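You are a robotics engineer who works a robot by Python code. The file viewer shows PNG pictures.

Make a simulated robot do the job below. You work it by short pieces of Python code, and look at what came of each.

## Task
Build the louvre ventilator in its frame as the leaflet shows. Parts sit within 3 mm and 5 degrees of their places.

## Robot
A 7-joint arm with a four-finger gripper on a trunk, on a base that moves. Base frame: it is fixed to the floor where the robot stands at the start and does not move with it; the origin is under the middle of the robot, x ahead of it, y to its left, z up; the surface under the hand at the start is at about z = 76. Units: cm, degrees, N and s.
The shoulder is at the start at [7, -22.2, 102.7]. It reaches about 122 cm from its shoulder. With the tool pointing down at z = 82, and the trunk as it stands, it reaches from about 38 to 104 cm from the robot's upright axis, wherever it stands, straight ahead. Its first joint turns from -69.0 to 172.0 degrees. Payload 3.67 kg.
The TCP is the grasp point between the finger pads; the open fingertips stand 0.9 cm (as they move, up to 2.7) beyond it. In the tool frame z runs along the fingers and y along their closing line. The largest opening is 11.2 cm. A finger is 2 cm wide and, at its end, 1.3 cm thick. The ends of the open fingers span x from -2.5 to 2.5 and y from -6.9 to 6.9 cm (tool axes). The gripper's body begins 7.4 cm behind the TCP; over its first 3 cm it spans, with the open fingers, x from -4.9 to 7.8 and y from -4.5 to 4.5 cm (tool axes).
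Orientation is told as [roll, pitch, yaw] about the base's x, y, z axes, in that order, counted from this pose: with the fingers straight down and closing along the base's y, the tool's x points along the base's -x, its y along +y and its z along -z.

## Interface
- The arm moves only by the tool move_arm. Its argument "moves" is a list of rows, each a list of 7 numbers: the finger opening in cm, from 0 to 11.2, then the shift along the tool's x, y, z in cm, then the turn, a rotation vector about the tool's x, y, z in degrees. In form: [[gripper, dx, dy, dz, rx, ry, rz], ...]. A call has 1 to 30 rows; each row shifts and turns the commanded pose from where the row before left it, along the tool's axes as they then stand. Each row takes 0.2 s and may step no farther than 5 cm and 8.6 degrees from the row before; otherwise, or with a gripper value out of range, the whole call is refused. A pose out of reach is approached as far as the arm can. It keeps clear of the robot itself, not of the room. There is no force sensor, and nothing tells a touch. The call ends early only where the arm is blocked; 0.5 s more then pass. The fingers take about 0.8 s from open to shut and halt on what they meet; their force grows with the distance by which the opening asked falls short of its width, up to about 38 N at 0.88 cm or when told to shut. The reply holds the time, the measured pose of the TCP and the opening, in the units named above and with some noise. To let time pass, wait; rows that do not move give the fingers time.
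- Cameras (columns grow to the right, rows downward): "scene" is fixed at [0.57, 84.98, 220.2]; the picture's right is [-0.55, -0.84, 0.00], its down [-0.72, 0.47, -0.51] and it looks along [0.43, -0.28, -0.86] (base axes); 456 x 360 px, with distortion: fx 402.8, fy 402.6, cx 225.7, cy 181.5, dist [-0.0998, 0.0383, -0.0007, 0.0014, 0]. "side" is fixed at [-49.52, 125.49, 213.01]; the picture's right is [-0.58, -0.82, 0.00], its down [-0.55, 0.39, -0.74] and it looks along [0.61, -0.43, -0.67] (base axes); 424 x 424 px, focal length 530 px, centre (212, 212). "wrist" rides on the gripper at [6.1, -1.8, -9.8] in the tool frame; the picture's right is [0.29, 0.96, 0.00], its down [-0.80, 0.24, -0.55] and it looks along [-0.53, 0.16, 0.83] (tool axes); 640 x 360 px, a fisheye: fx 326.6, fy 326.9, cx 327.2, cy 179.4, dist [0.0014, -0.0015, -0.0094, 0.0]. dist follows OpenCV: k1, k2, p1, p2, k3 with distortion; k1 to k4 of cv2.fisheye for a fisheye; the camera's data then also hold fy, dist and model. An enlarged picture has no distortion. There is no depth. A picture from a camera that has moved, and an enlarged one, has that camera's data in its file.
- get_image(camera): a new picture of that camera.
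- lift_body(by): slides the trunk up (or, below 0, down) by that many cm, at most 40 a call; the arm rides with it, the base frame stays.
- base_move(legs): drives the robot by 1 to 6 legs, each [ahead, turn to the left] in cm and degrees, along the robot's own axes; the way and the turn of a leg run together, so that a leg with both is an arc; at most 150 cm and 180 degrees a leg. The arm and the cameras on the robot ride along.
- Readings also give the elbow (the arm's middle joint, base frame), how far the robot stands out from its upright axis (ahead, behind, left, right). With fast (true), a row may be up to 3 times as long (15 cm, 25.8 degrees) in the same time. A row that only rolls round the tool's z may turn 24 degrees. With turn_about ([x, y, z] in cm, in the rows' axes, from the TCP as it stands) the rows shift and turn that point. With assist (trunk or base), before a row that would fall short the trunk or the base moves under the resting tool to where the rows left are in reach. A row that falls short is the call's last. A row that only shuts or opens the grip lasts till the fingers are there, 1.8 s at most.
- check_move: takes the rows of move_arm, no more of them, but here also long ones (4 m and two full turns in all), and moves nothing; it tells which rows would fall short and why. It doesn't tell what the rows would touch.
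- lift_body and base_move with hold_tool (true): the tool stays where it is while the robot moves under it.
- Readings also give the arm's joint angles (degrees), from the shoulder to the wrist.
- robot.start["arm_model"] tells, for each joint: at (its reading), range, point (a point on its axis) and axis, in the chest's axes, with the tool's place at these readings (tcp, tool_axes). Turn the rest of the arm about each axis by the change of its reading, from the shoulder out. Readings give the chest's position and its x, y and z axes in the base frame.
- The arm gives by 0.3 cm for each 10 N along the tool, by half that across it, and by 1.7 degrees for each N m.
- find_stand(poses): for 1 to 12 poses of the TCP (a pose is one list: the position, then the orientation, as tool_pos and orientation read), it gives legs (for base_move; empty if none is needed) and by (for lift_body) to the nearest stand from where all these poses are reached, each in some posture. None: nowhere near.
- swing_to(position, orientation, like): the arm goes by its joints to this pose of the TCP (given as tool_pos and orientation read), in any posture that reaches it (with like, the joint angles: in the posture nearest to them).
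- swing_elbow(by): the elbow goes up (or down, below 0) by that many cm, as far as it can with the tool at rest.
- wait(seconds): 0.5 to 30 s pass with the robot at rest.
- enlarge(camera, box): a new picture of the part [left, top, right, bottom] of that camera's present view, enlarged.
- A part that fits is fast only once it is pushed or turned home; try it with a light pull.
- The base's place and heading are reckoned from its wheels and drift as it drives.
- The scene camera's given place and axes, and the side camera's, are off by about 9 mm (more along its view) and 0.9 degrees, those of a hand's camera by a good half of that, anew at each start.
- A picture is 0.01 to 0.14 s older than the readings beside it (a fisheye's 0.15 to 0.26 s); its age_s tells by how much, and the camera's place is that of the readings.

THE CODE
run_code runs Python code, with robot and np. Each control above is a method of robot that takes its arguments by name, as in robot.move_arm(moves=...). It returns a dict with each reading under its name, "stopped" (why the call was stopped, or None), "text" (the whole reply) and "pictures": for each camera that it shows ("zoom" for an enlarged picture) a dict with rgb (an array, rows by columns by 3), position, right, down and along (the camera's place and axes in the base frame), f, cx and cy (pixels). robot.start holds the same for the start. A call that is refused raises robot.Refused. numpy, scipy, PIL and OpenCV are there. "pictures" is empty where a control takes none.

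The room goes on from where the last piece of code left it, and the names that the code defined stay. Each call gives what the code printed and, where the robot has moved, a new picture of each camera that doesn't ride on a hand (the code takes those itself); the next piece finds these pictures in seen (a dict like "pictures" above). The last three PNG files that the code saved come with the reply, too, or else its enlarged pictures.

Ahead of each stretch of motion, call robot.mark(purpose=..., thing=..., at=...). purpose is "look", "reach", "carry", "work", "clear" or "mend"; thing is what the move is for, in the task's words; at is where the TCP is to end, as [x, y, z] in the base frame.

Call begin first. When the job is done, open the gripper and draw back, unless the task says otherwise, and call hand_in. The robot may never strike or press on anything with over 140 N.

Request:
begin()

```text
The code runs in /workdir/runs/start0.
t: 0.0
tool_pos: [89.27, -9.58, 101.85]
orientation: [0.1, 0.0, 0.0]
gripper_width: 11.21
joint angles: [138.7, -7.5, 3.9, 70.7, 3.3, -67.5, 6.6]
elbow: [43.83, -15.26, 138.98]
trunk travel left (down, up): [-47.5, 36.5]
robot x, y, heading: [-0.08, -0.09, 0.1]
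stands out: [94.5, 28.0, 30.0, 30.0]
chest position: [0.04, 0.05, 102.68]
chest axes: [[1.0, 0.0, -0.0002], [0.0, 1.0, 0.0002], [0.0002, -0.0002, 1.0]]
at 0 s; pictures: scene, side
```

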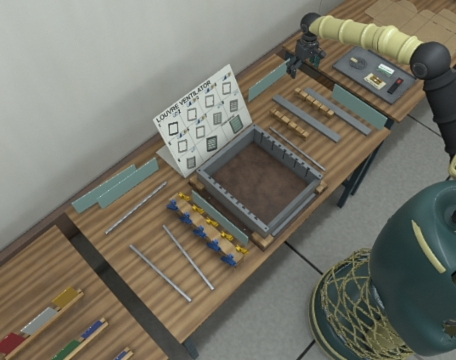

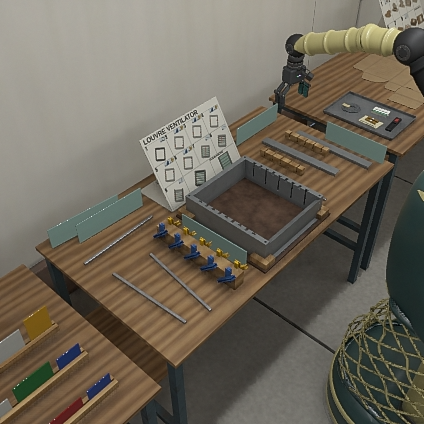

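```python
import numpy as np, cv2
from PIL import Image
print(robot.start.keys())
print(robot.start['arm_model'])
def save(p,name,scale=1):
    im=Image.fromarray(p['rgb'] if isinstance(p,dict) else p)
    if scale!=1: im=im.resize((int(im.width*scale),int(im.height*scale)),Image.LANCZOS)
    im.save(name)
r=robot.enlarge(camera='scene',box=[148,60,258,180])
print(r['text'])
z=r['pictures']['zoom']; print({k:(v if k!='rgb' else v.shape) for k,v in z.items()})
save(z,'leaf_scene.png')
r=robot.enlarge(camera='side',box=[135,92,245,212]); z=r['pictures']['zoom']; save(z,'leaf_side.png')
r=robot.get_image(camera='wrist'); w=r['pictures']['wrist']; save(w,'w0.png'); print({k:(v if k!='rgb' else v.shape) for k,v in w.items()})
```

```text
dict_keys(['stopped', 'text', 't', 'tool_pos', 'orientation', 'gripper_width', 'joint angles', 'elbow', 'trunk travel left (down, up)', 'robot x, y, heading', 'stands out', 'chest position', 'chest axes', 'pictures', 'arm_model'])
{'at': [138.7, -7.5, 3.92, 70.69, 3.31, -67.54, 6.62], 'range': [[-66.0, 170.0], [-23.0, 147.0], [-147.0, 147.0], [2.0, 144.0], [-164.0, 164.0], [-115.0, 115.0], [-172.0, 172.0]], 'point': [[6.98, -13.6, 0.01], [6.98, -22.13, 0.01], [17.18, -20.09, 11.63], [43.72, -15.09, 36.32], [59.18, -13.08, 33.83], [89.15, -9.58, 21.39], [89.15, -9.58, 15.89]], 'axis': [[0.0, -1.0, 0.0002], [0.7514, -0.0001, -0.6599], [0.6543, 0.1306, 0.7449], [-0.1372, 0.9891, -0.0529], [0.9182, 0.107, -0.3813], [0.1155, -0.9933, -0.0004], [0.0007, 0.0005, -1.0]], 'slides': [False, False, False, False, False, False, False], 'tcp': [89.17, -9.57, -0.76], 'tool_axes': [[-1.0, -0.0002, -0.0007], [-0.0002, 1.0, 0.0005], [0.0007, 0.0005, -1.0]]}
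2.96 times; it has an f, cx and cy of its own
{'position': array([  0.57,  84.98, 220.2 ]), 'right': array([-0.5461, -0.8377,  0.    ]), 'down': array([-0.7202,  0.4695, -0.5107]), 'along': array([ 0.4278, -0.2789, -0.8598]), 'f': 1191.9, 'cx': 296.4, 'cy': 364.1, 'age_s': 0.032, 'rgb': (360, 456, 3)}
{'position': array([ 83.05, -11.37, 111.57]), 'right': array([-0.2882,  0.9575,  0.0013]), 'down': array([0.7968, 0.2391, 0.5549]), 'along': array([ 0.5311,  0.161 , -0.8319]), 'f': 326.6, 'cx': 327.2, 'cy': 179.4, 'fy': 326.9, 'dist': array([ 0.0014, -0.0015, -0.0094,  0.    ]), 'model': 'fisheye', 'age_s': 0.2, 'rgb': (360, 640, 3)}
at 0 s; pictures: leaf_scene.png, leaf_side.png, w0.png
```

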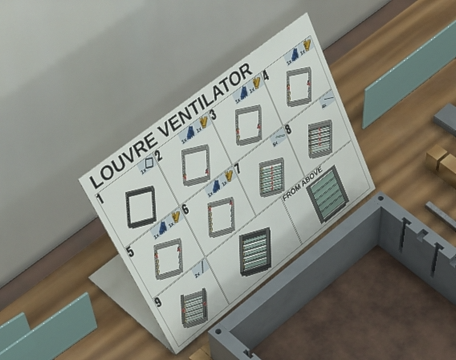

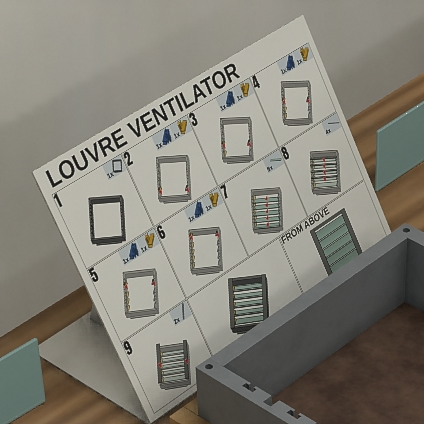

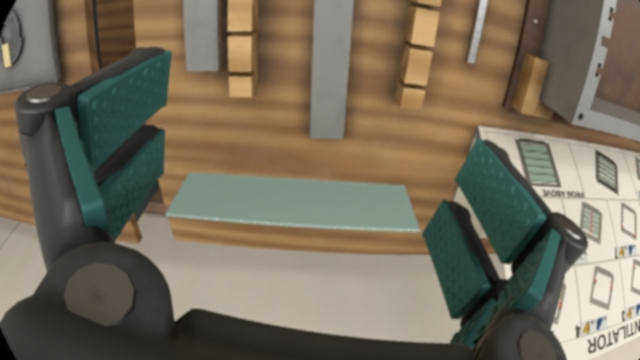

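```python
def zoom(cam,box):
    return robot.enlarge(camera=cam,box=[float(b) for b in box])['pictures']['zoom']
def zc(cam,u,v,k=6):
    W,H=(456,360) if cam=='scene' else ((424,424) if cam=='side' else (640,360))
    return zoom(cam,[u-W/k/2,v-H/k/2,u+W/k/2,v+H/k/2])
a=zc('side',172,150); b=zc('side',208,130); c=zc('side',190,180)
save(a,'a.png',2.5);save(b,'b.png',2.5);save(c,'c.png',2.5)
```

```text
at 0 s; pictures: a.png, b.png, c.png
```

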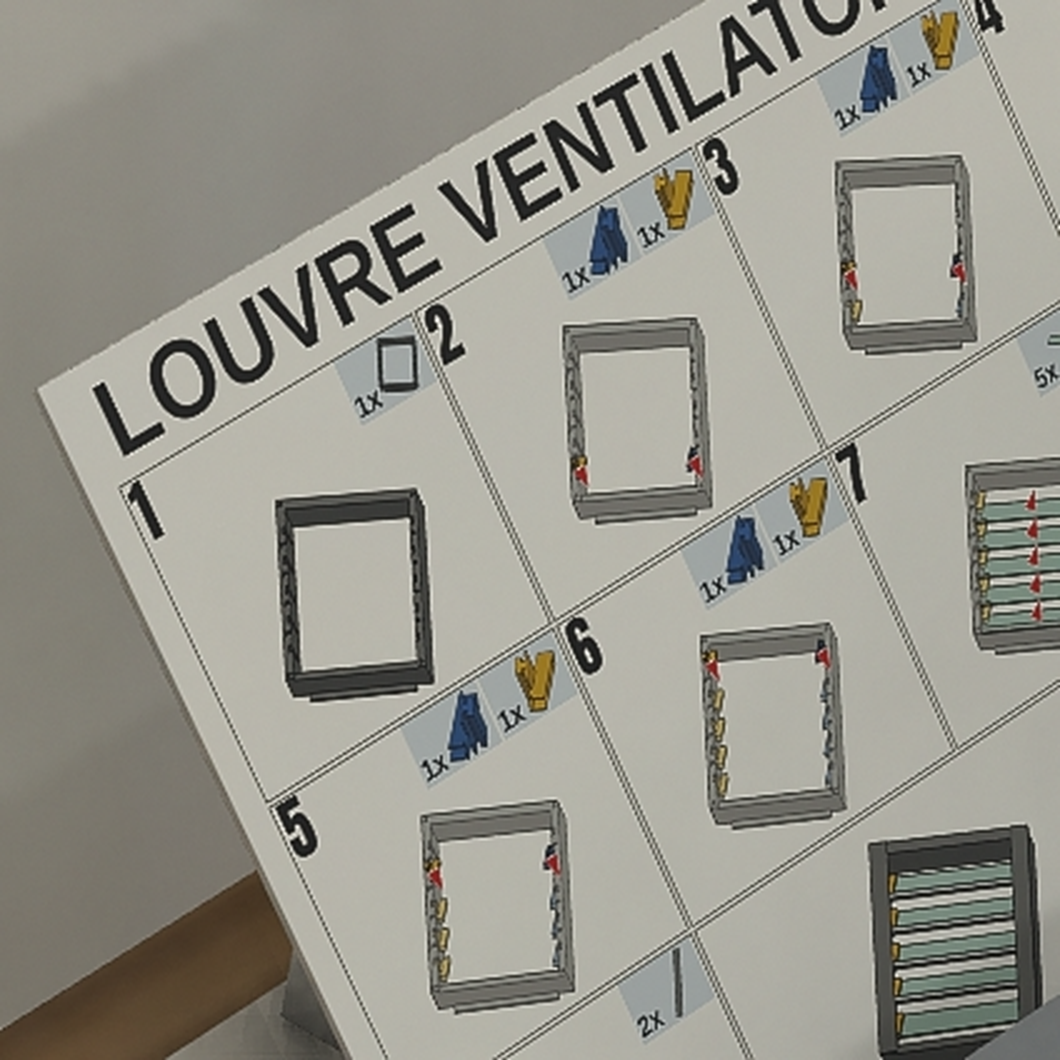

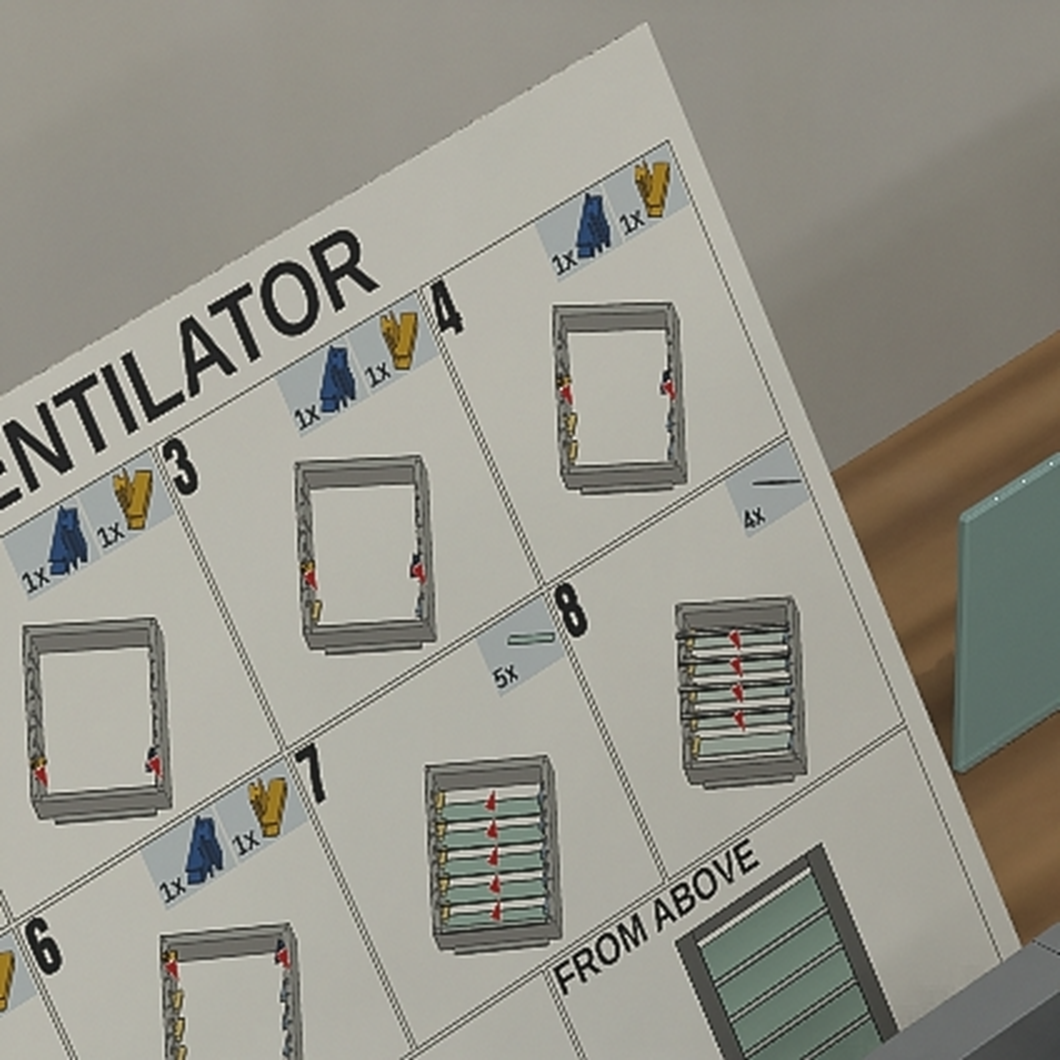

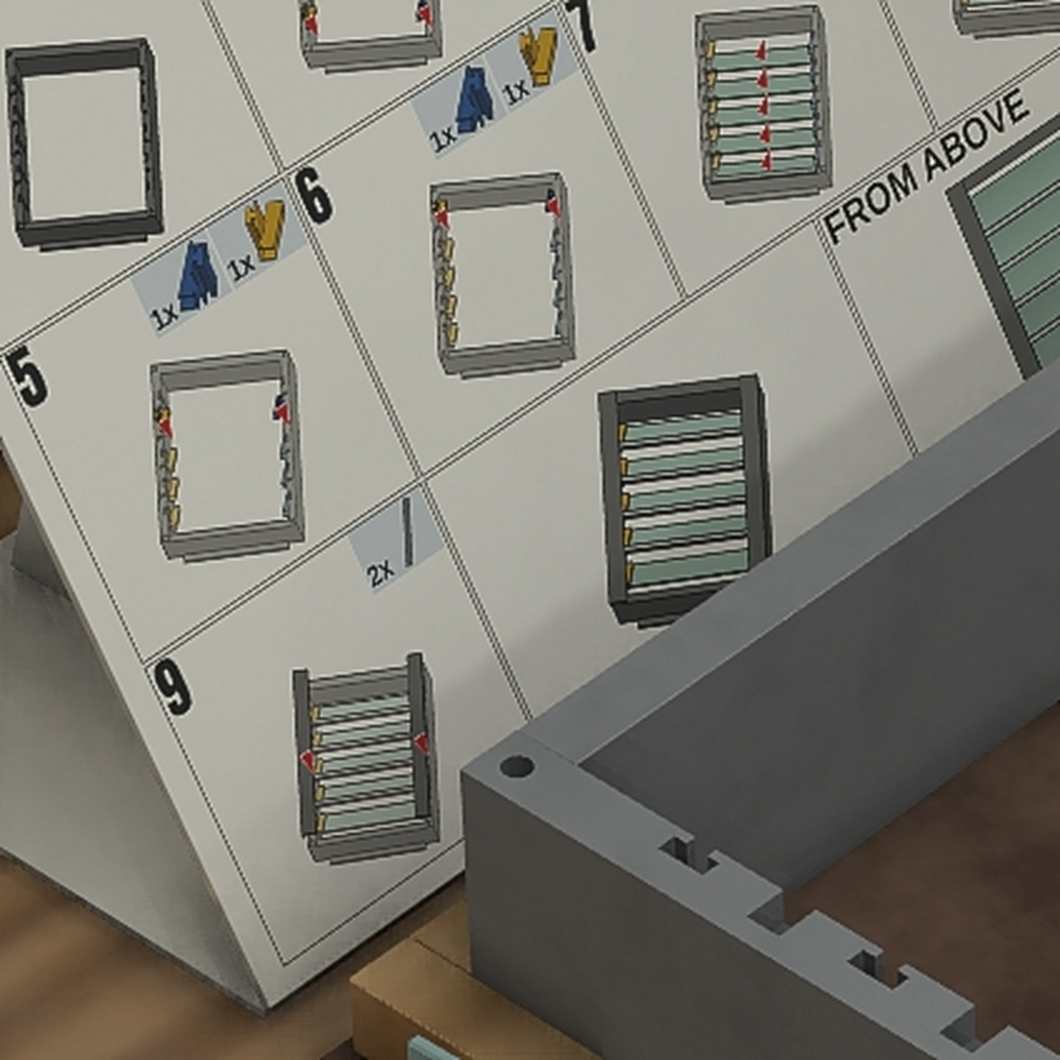

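```python
a=zc('side',256,205,2.6); b=zc('side',180,240,6); c=zc('side',220,268,6)
save(a,'a.png',2.5);save(b,'b.png',2.5);save(c,'c.png',2.5)
```

```text
at 0 s; pictures: a.png, b.png, c.png
```

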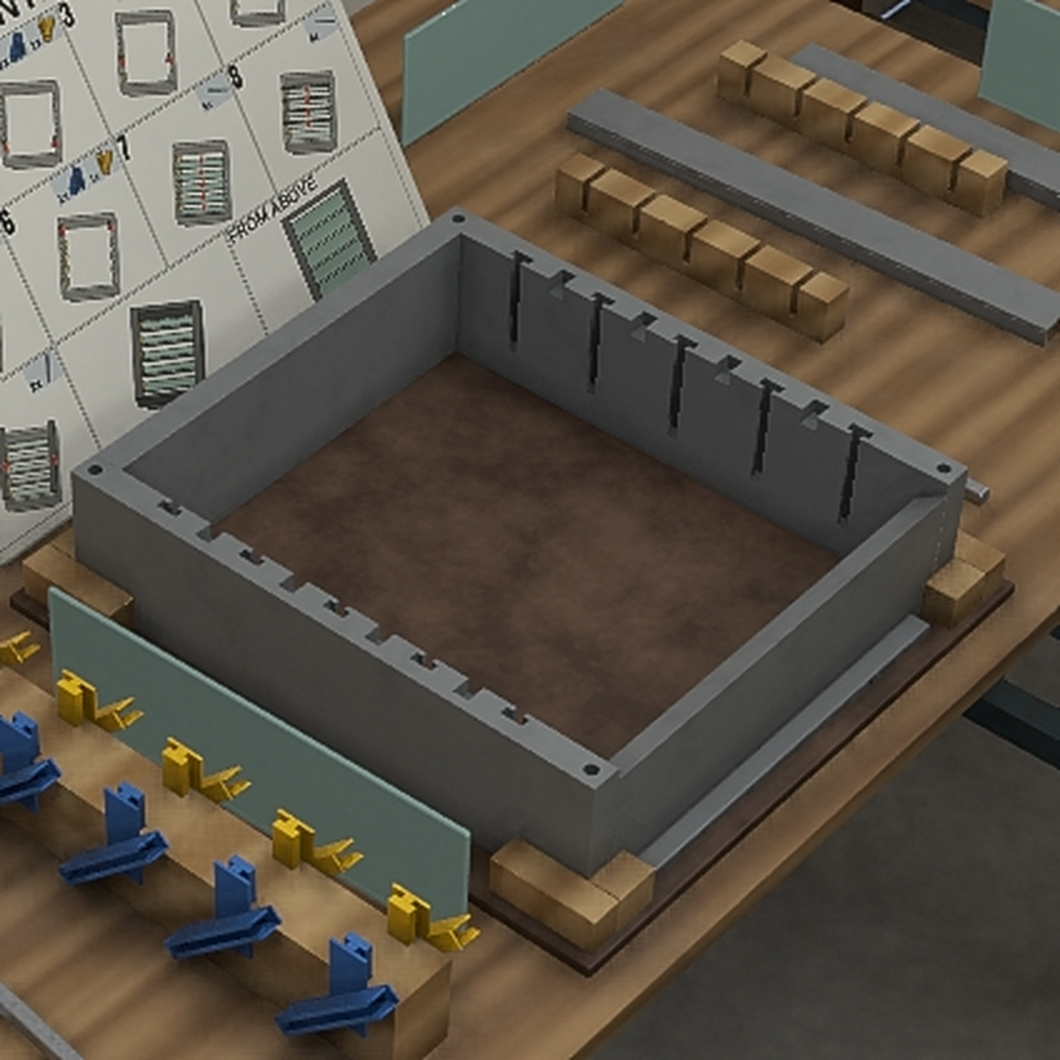

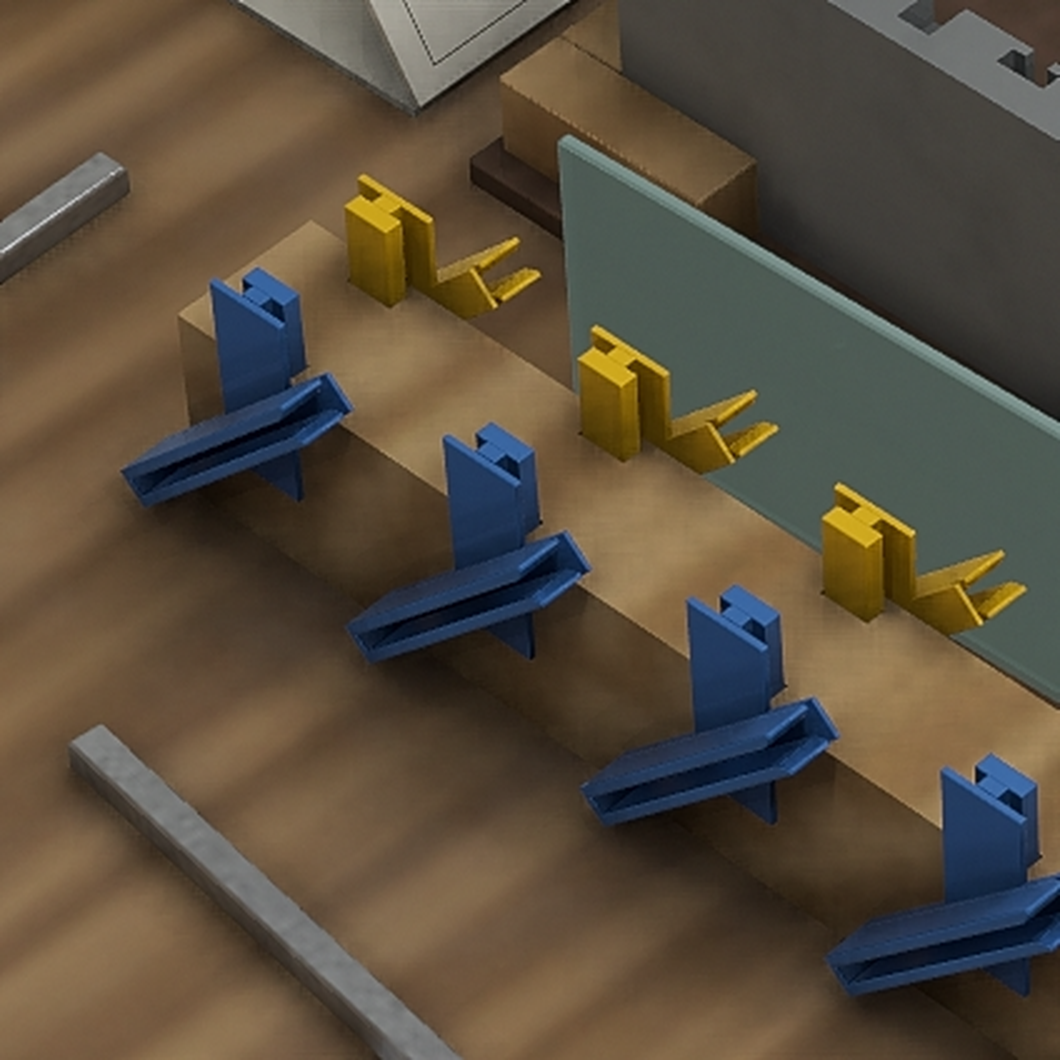

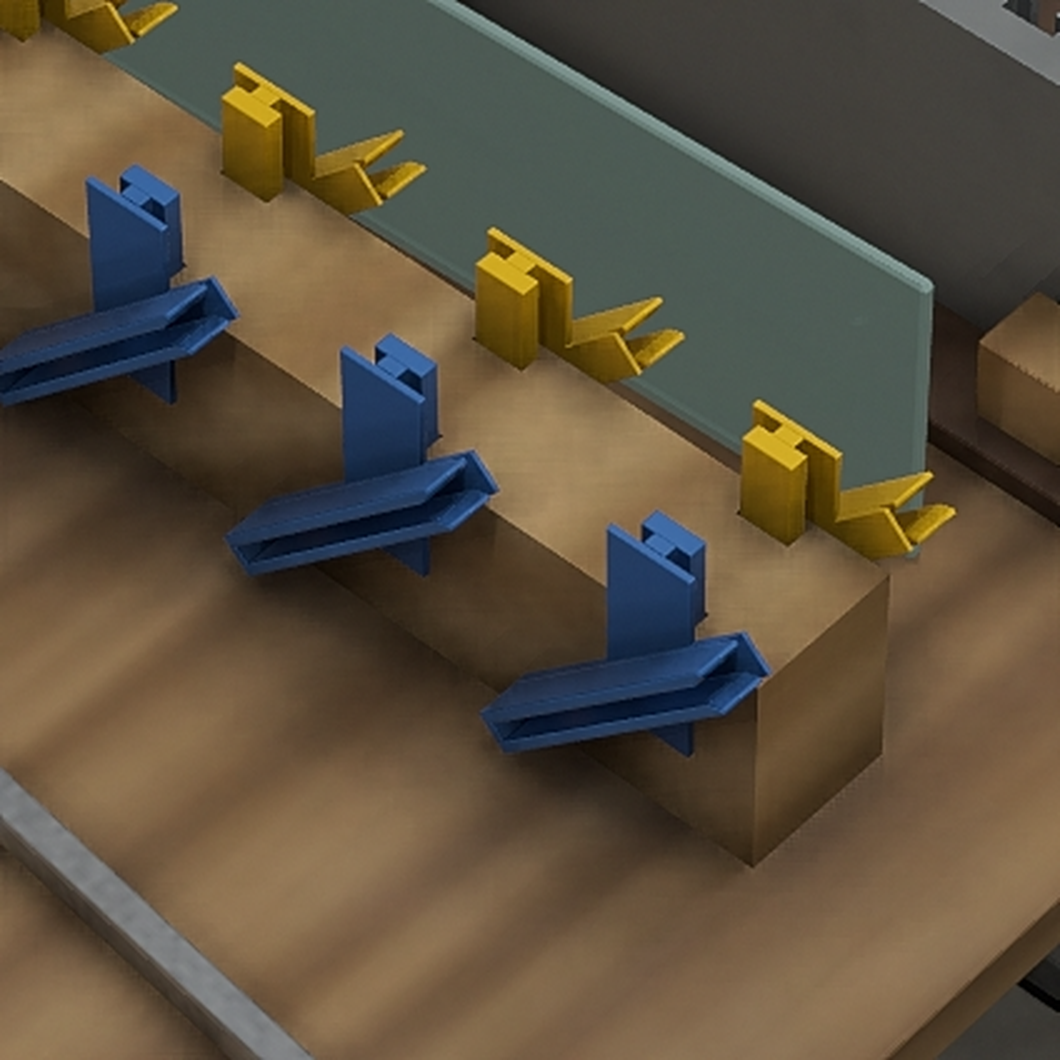

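```python
a=zc('scene',258,182,2.6); b=zc('scene',190,210,6); c=zc('scene',225,245,6)
save(a,'a.png',2.5);save(b,'b.png',2.5);save(c,'c.png',2.5)
```

```text
at 0 s; pictures: a.png, b.png, c.png
```

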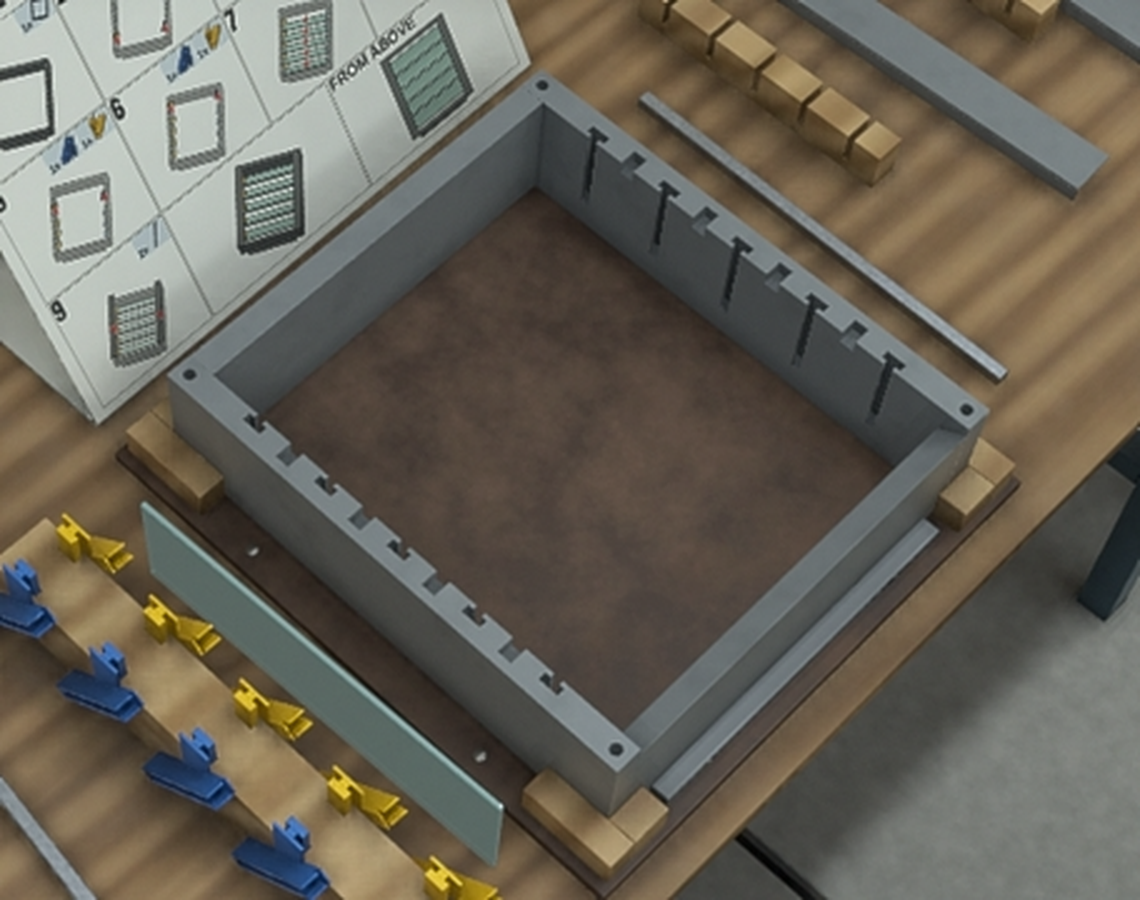

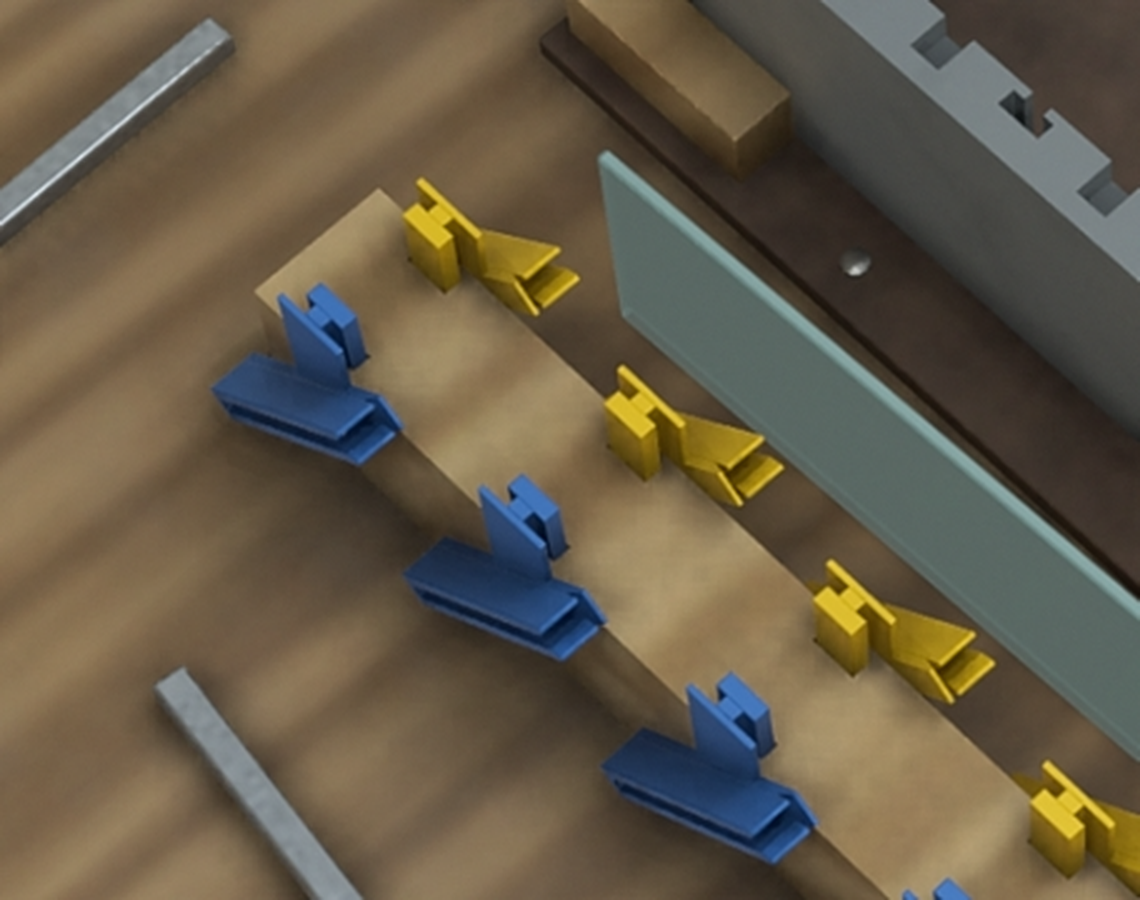

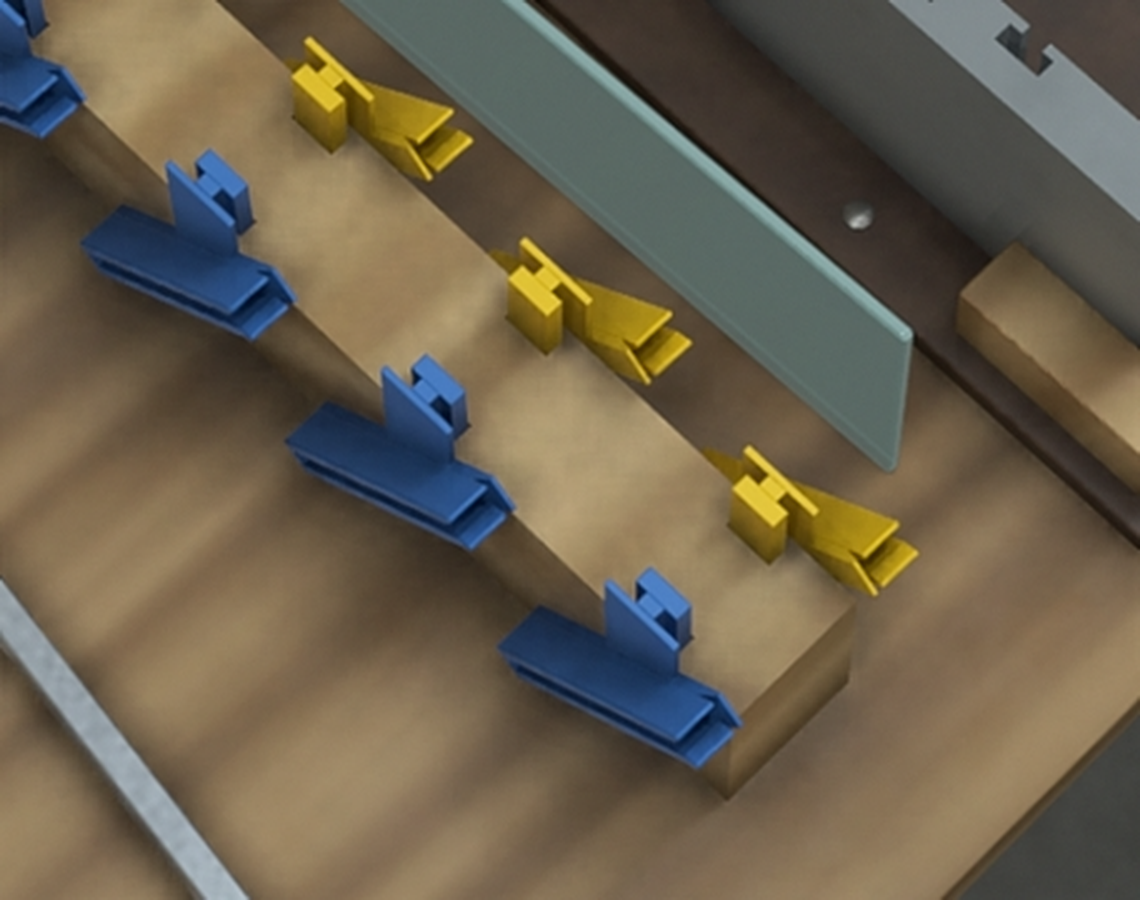

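```python
a=zc('side',310,150,2.6); b=zc('side',130,260,2.2); c=zc('scene',315,110,2.8)
save(a,'a.png',2.5);save(b,'b.png',2.5);save(c,'c.png',2.5)
```

```text
at 0 s; pictures: a.png, b.png, c.png
```

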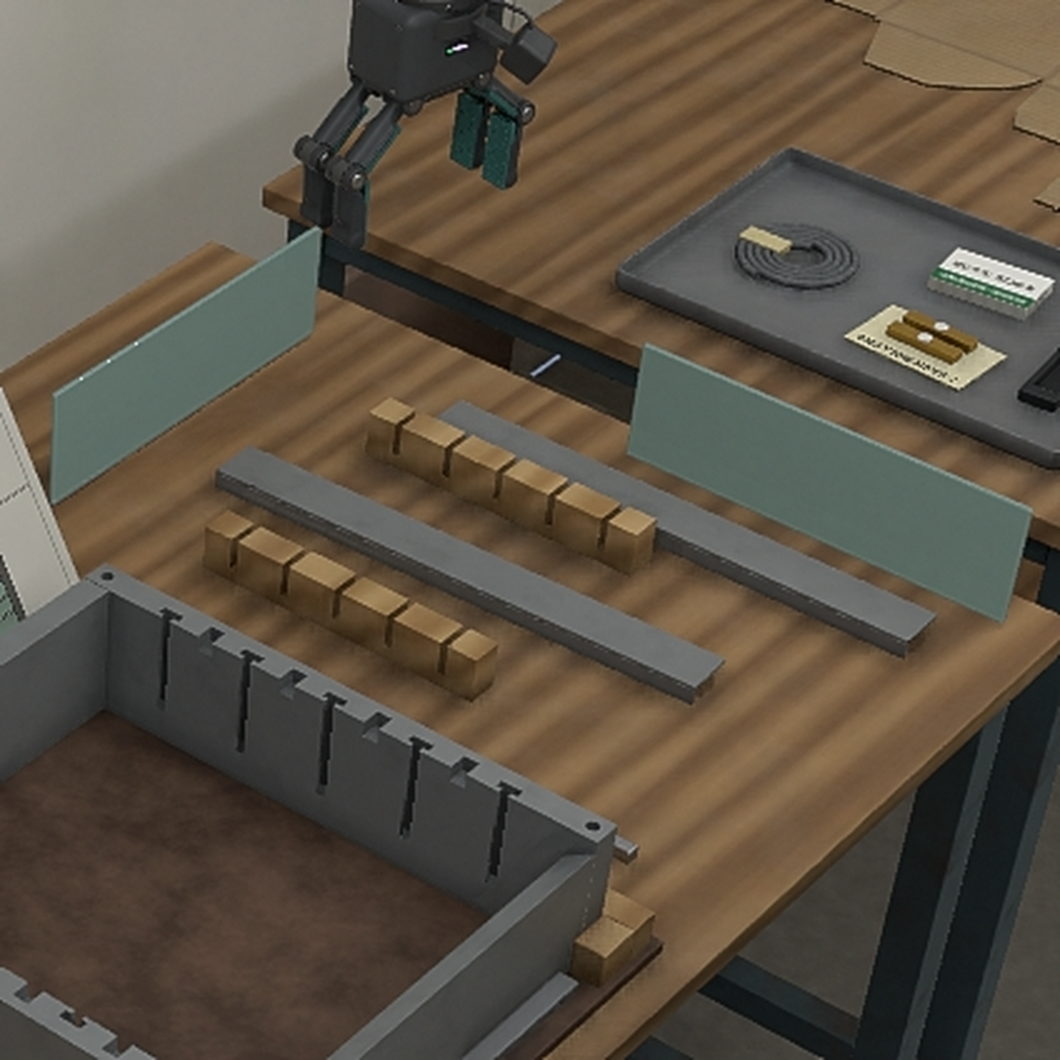

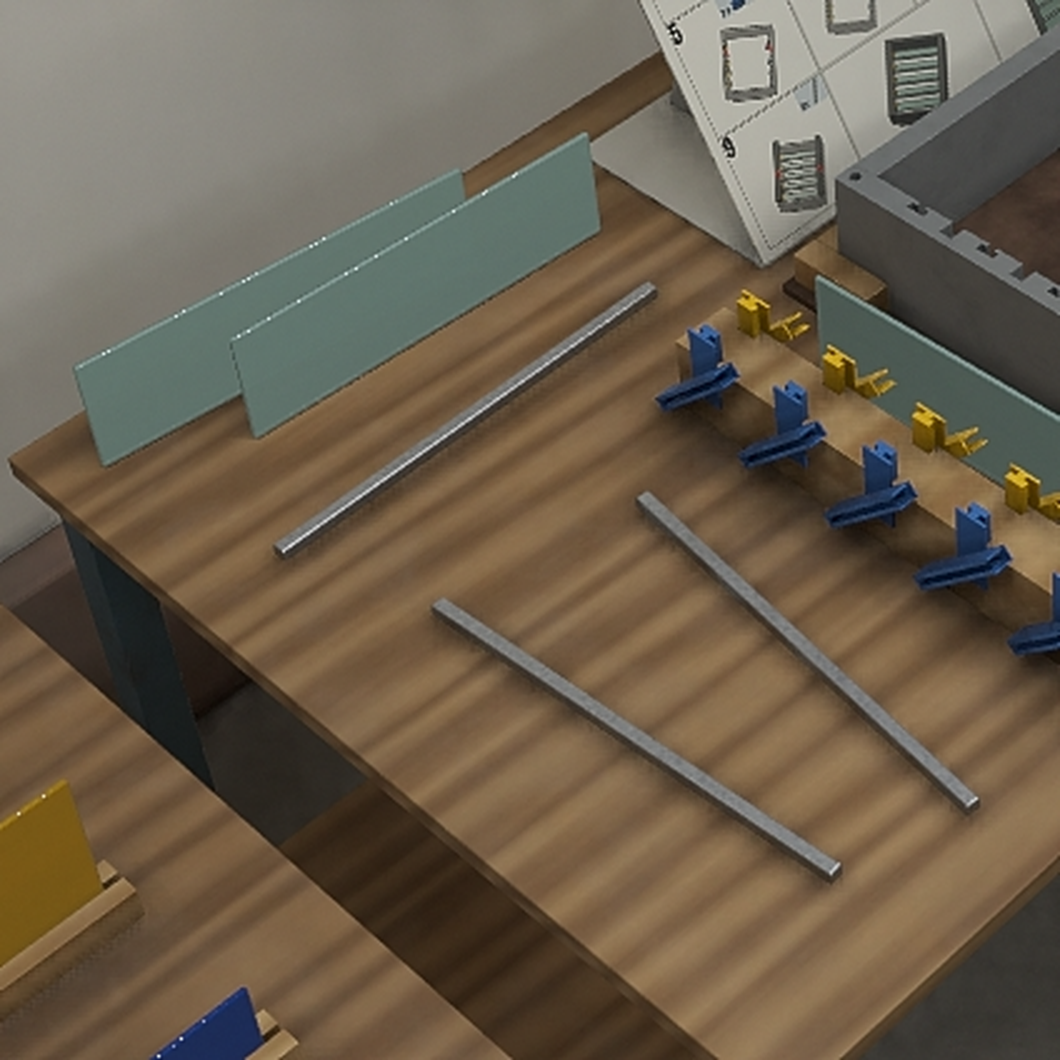

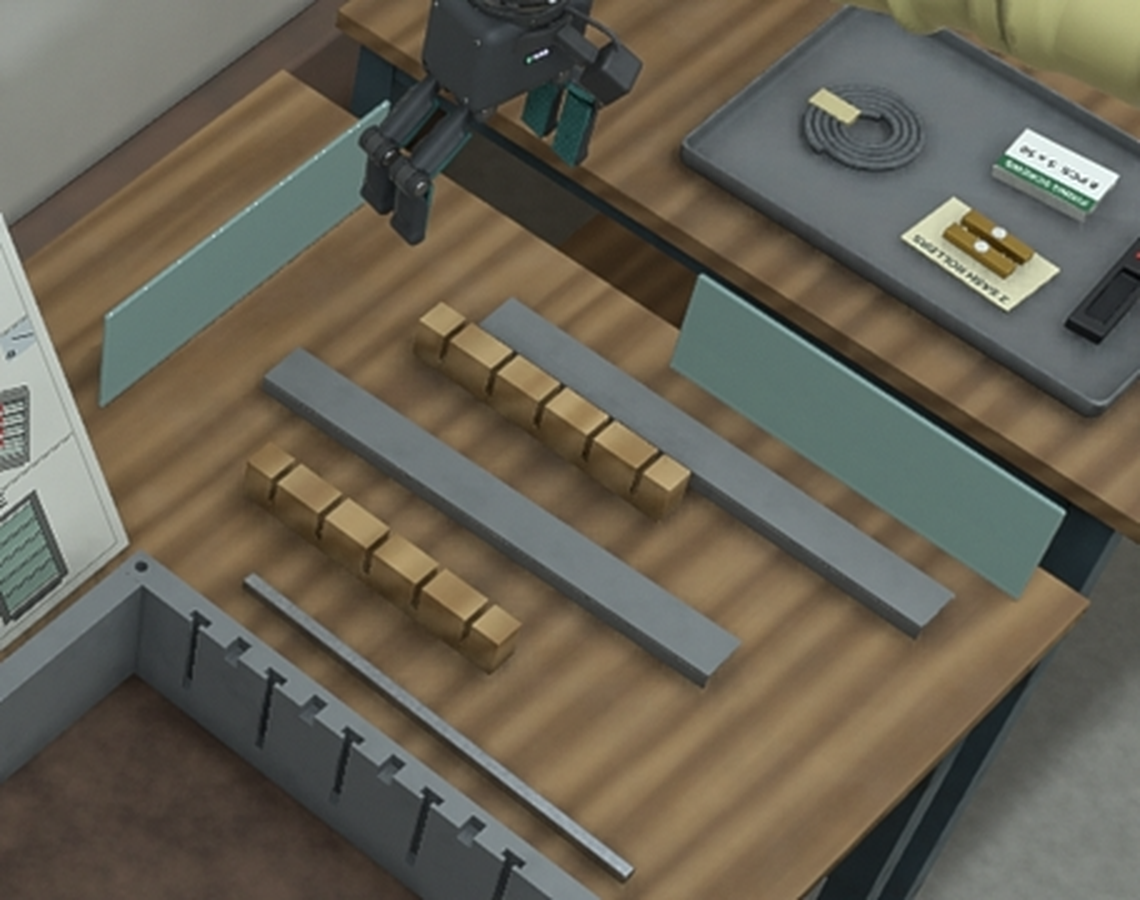

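```python
a=zc('scene',222,128,6); b=zc('scene',200,150,6); c=zc('scene',140,230,2.4)
save(a,'a.png',2.5);save(b,'b.png',2.5);save(c,'c.png',2.5)
```

```text
at 0 s; pictures: a.png, b.png, c.png
```

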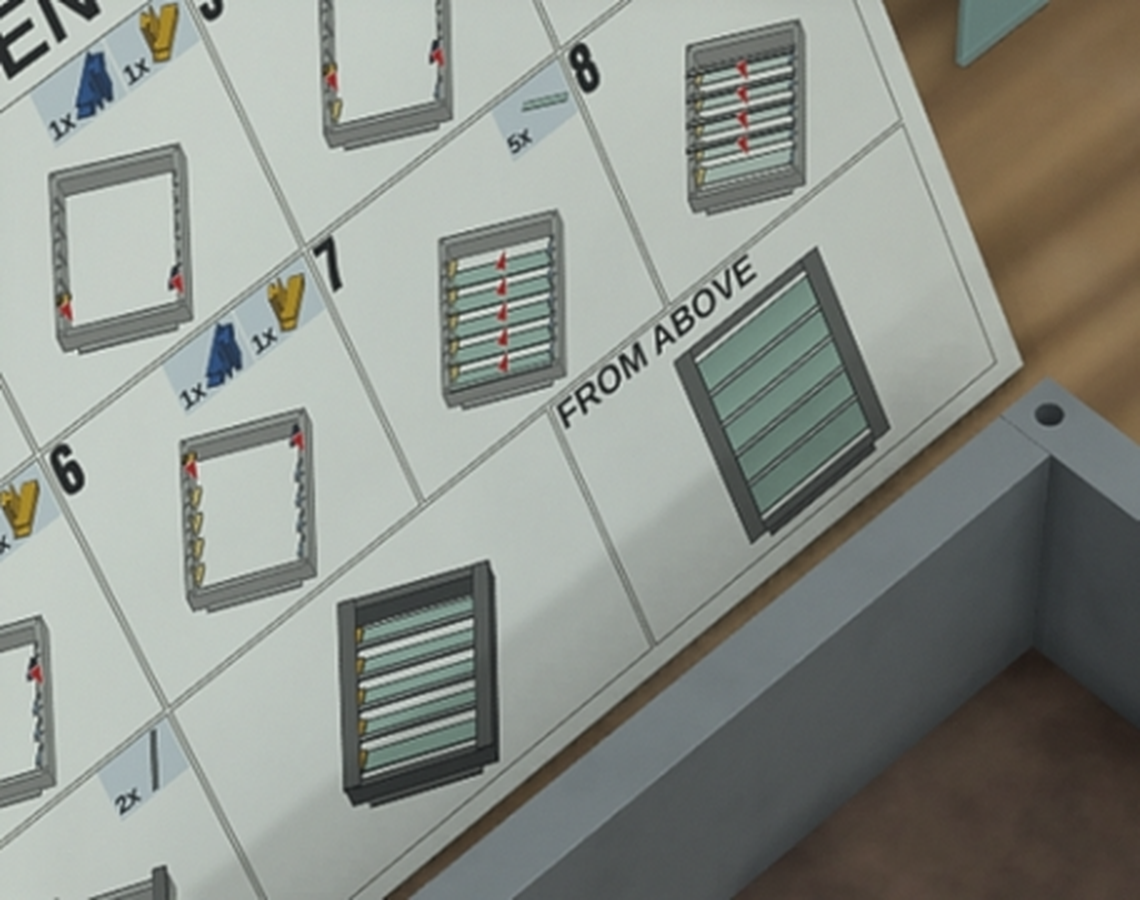

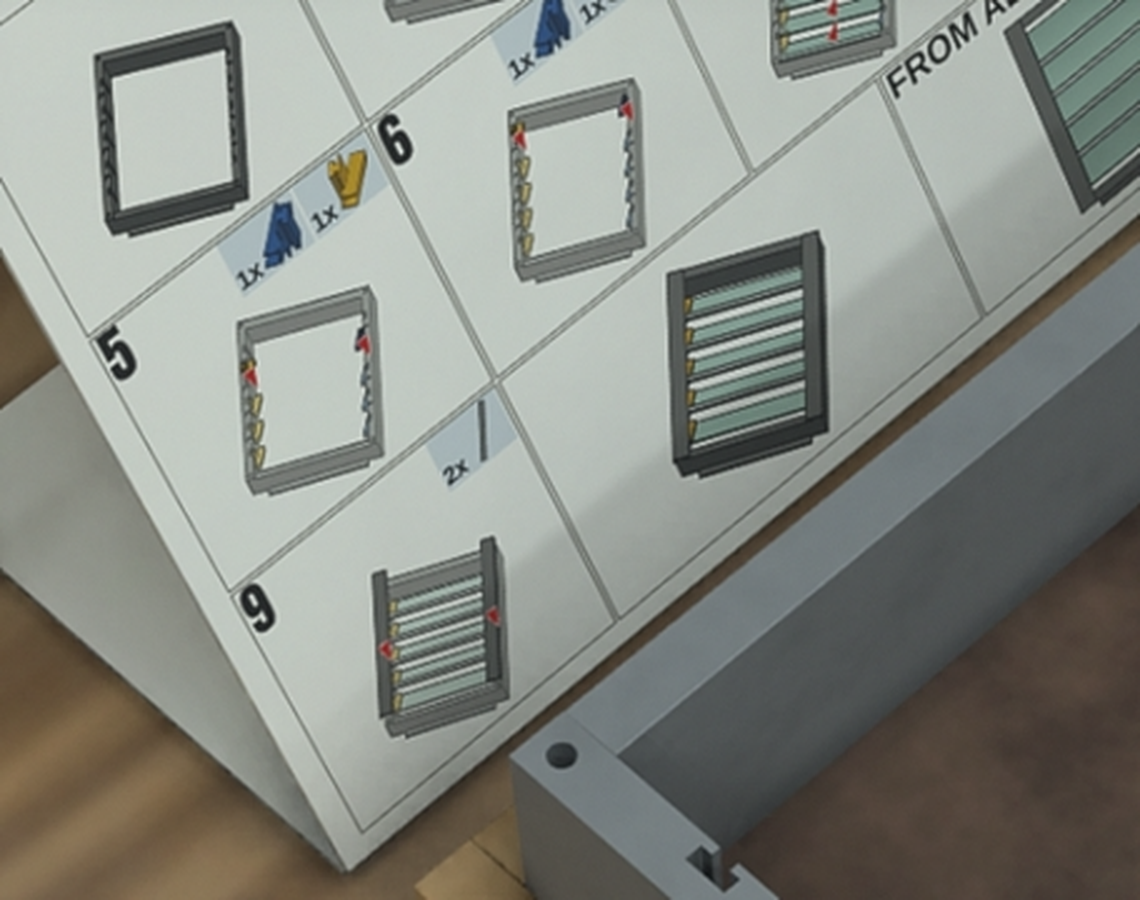

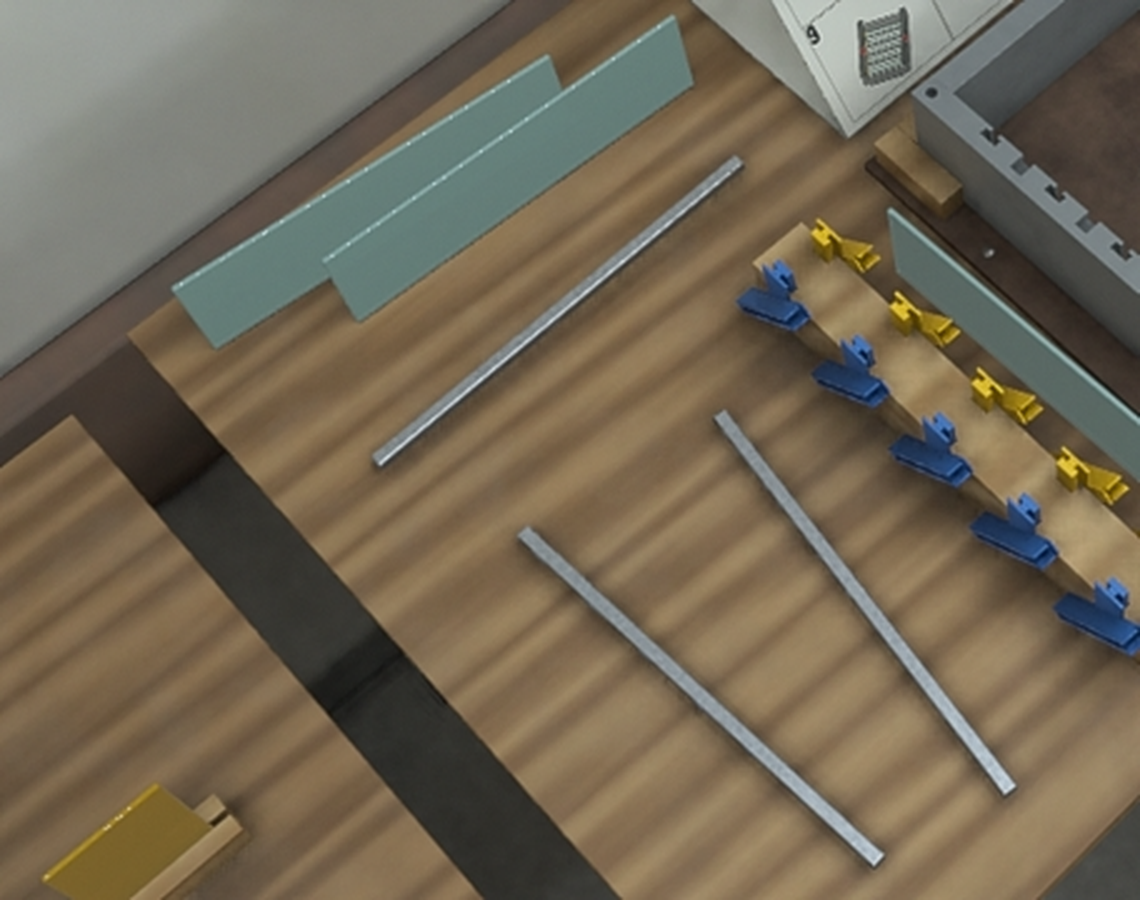

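```python
import pickle
from scipy.spatial.transform import Rotation as Rot
from scipy.optimize import least_squares
def camR(p):
    R=np.array([p['right'],p['down'],p['along']],float)
    U,S,Vt=np.linalg.svd(R); return U@Vt
def ray(p,u,v,s=1.0):
    d=np.array([(u/s-p['cx'])/p['f'],(v/s-p['cy'])/p.get('fy',p['f']),1.0])
    d=camR(p).T@d
    return np.array(p['position'],float),d/np.linalg.norm(d)
def tri(rays):
    A=np.zeros((3,3));b=np.zeros(3)
    for o,d in rays:
        M=np.eye(3)-np.outer(d,d);A+=M;b+=M@o
    X=np.linalg.solve(A,b)
    return X,[np.linalg.norm(np.cross(X-o,d)) for o,d in rays]
def onz(r,z):
    o,d=r; return o+d*(z-o[2])/d[2]
np.set_printoptions(precision=2,suppress=True,linewidth=160)
S=zc('side',256,205,2.6); C=zc('scene',258,182,2.6)
for n,s,c in [('hFR',(458,218),(542,85)),('hNR',(944,468),(966,410)),('hNL',(591,770),(616,749)),('hFL',(94,470),(189,374)),('slat top far',(53,588),(144,503)),('slat top near',(468,832),(502,806)),('board',(590,975),(603,895)),('in corner',(458,352),(537,187))]:
    print(n,*tri([ray(S,*s,2.5),ray(C,*c,2.5)]))
S=zc('side',310,150,2.6);C=zc('scene',315,110,2.8)
for n,s,c in [('slatA',(55,394),(106,316)),('slatA',(319,229),(388,102)),('slatA b',(52,502),(102,405)),('slatB',(647,345),(701,274)),('slatB',(1031,509),(1064,513)),('slatB b',(1003,621),(1019,598)),('cap1',(217,472),(264,375)),('cap1',(724,663),(741,644)),('cap2',(935,616),(954,597)),('cap2',(460,402),(511,298))]:
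    print(n,*tri([ray(S,*s,2.5),ray(C,*c,2.5)]))
print('rod',onz(ray(C,250,578,2.5),77),onz(ray(C,628,872,2.5),77))
S=zc('side',130,260,2.2);C=zc('scene',140,230,2.4)
for n,s,c in [('slatC',(76,368),(174,289)),('slatC',(460,171),(549,56)),('slatD',(233,342),(326,262)),('slatD',(586,133),(674,16)),('slatD b',(255,437),(360,320)),('rod',(281,548),(378,459)),('rod',(651,287),(738,160)),('rod',(644,496),(720,414)),('rod',(972,801),(1009,788)),('rod',(438,603),(524,532)),('rod',(834,869),(879,858)),('blue far',(704,332),(778,270)),('yel far',(752,298),(823,228)),('table',(10,463),(129,333))]:
    print(n,*tri([ray(S,*s,2.5),ray(C,*c,2.5)]))
```

```text
hFR [82.69 16.88 87.6 ] [np.float64(0.3209672181297996), np.float64(0.3209672181298111)]
hNR [48.21  9.72 87.98] [np.float64(0.6560079440033395), np.float64(0.6560079440033646)]
hNL [42.16 39.95 86.76] [np.float64(0.6018144519801947), np.float64(0.6018144519801877)]
hFL [76.93 47.26 86.33] [np.float64(0.2905330083636381), np.float64(0.29053300836364615)]
slat top far [71.29 53.81 84.96] [np.float64(0.3785060600837286), np.float64(0.3785060600837257)]
slat top near [43.27 46.94 85.44] [np.float64(0.5529421494995822), np.float64(0.5529421494996007)]
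board [38.28 42.44 76.16] [np.float64(0.7273624164648381), np.float64(0.7273624164648298)]
in corner [81.56 17.31 78.09] [np.float64(0.37409162702276927), np.float64(0.37409162702273124)]
slatA [101.71   6.31  86.5 ] [np.float64(0.23416431591801018), np.float64(0.2341643159179953)]
slatA [107.38 -21.35  86.68] [np.float64(0.1635855905207382), np.float64(0.16358559052072563)]
slatA b [101.78   6.12  77.73] [np.float64(0.19333931622848846), np.float64(0.19333931622850356)]
slatB [ 82.53 -28.36  87.47] [np.float64(0.4524914167495842), np.float64(0.4524914167495704)]
slatB [ 54.35 -33.31  88.34] [np.float64(0.664019633210463), np.float64(0.6640196332104803)]
slatB b [ 54.5  -33.77  79.37] [np.float64(0.6645018624057349), np.float64(0.6645018624057245)]
cap1 [97.33 -4.43 78.49] [np.float64(0.30918721970608226), np.float64(0.30918721970607727)]
cap1 [ 61.44 -15.9   79.63] [np.float64(0.5539961779180006), np.float64(0.5539961779180002)]
cap2 [ 56.39 -29.26  80.58] [np.float64(0.611469872649944), np.float64(0.6114698726499257)]
cap2 [ 92.81 -22.24  79.78] [np.float64(0.3429965783794065), np.float64(0.34299657837941633)]
rod [84.7   6.26 77.  ] [53.42  0.32 77.  ]
slatC [92.98 96.12 83.07] [np.float64(0.1467122764021393), np.float64(0.14671227640215212)]
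slatC [95.52 67.31 83.73] [np.float64(0.18895533252044583), np.float64(0.18895533252046284)]
slatD [89.35 86.93 83.14] [np.float64(0.14161406414410044), np.float64(0.1416140641440997)]
slatD [93.26 58.62 84.48] [np.float64(0.1643233603144632), np.float64(0.16432336031444442)]
slatD b [89.61 86.93 74.19] [np.float64(0.16690635007389643), np.float64(0.16690635007385674)]
rod [78.7  90.11 75.13] [np.float64(0.28908622368140685), np.float64(0.2890862236814146)]
rod [85.39 58.92 76.12] [np.float64(0.29646630343009966), np.float64(0.29646630343008545)]
rod [68.6  69.4  76.06] [np.float64(0.4082333975953383), np.float64(0.40823339759531607)]
rod [36.47 66.41 76.4 ] [np.float64(0.6433902440941818), np.float64(0.6433902440942071)]
rod [68.5  84.21 75.51] [np.float64(0.31982336132495987), np.float64(0.3198233613249827)]
rod [37.37 75.29 75.86] [np.float64(0.5594957816042135), np.float64(0.5594957816042065)]
blue far [71.88 62.2  84.11] [np.float64(0.29911213553399735), np.float64(0.29911213553400884)]
yel far [72.9  58.08 84.13] [np.float64(0.41722557069497845), np.float64(0.41722557069498156)]
table [ 98.47 100.9   72.55] [np.float64(0.20686288739857145), np.float64(0.2068628873986386)]
at 0 s; pictures: 023_zoom.png, 024_zoom.png, 025_zoom.png
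```

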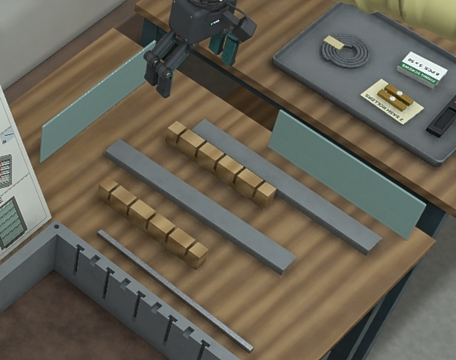

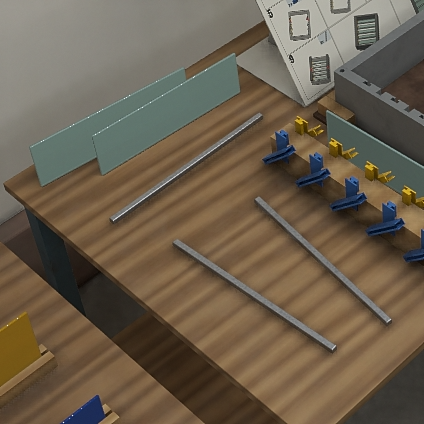

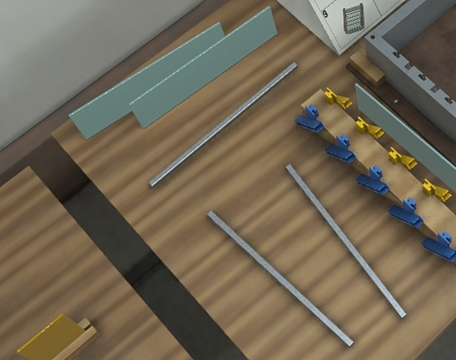

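```python
import time,os
print(os.cpu_count())
a=zc('side',294,80,6); b=zc('scene',306,52,6)
save(a,'a.png',2.5);save(b,'b.png',2.5)
t=time.time()
r=robot.enlarge(camera='wrist',box=[0,20,260,260]);print(r['text'],time.time()-t); c=r['pictures']['zoom'];print({k:(v if k!='rgb' else v.shape) for k,v in c.items()})
save(c,'c.png',2)
```

```text
2
0.77 times; it has an f, cx and cy of its own 1.1474854946136475
{'position': array([ 83.05, -11.37, 111.57]), 'right': array([-0.29,  0.96,  0.  ]), 'down': array([0.8 , 0.24, 0.55]), 'along': array([ 0.53,  0.16, -0.83]), 'f': 250.4, 'cx': 536.8, 'cy': 536.8, 'age_s': 0.2, 'rgb': (640, 640, 3)}
at 0 s; pictures: a.png, b.png, c.png
```

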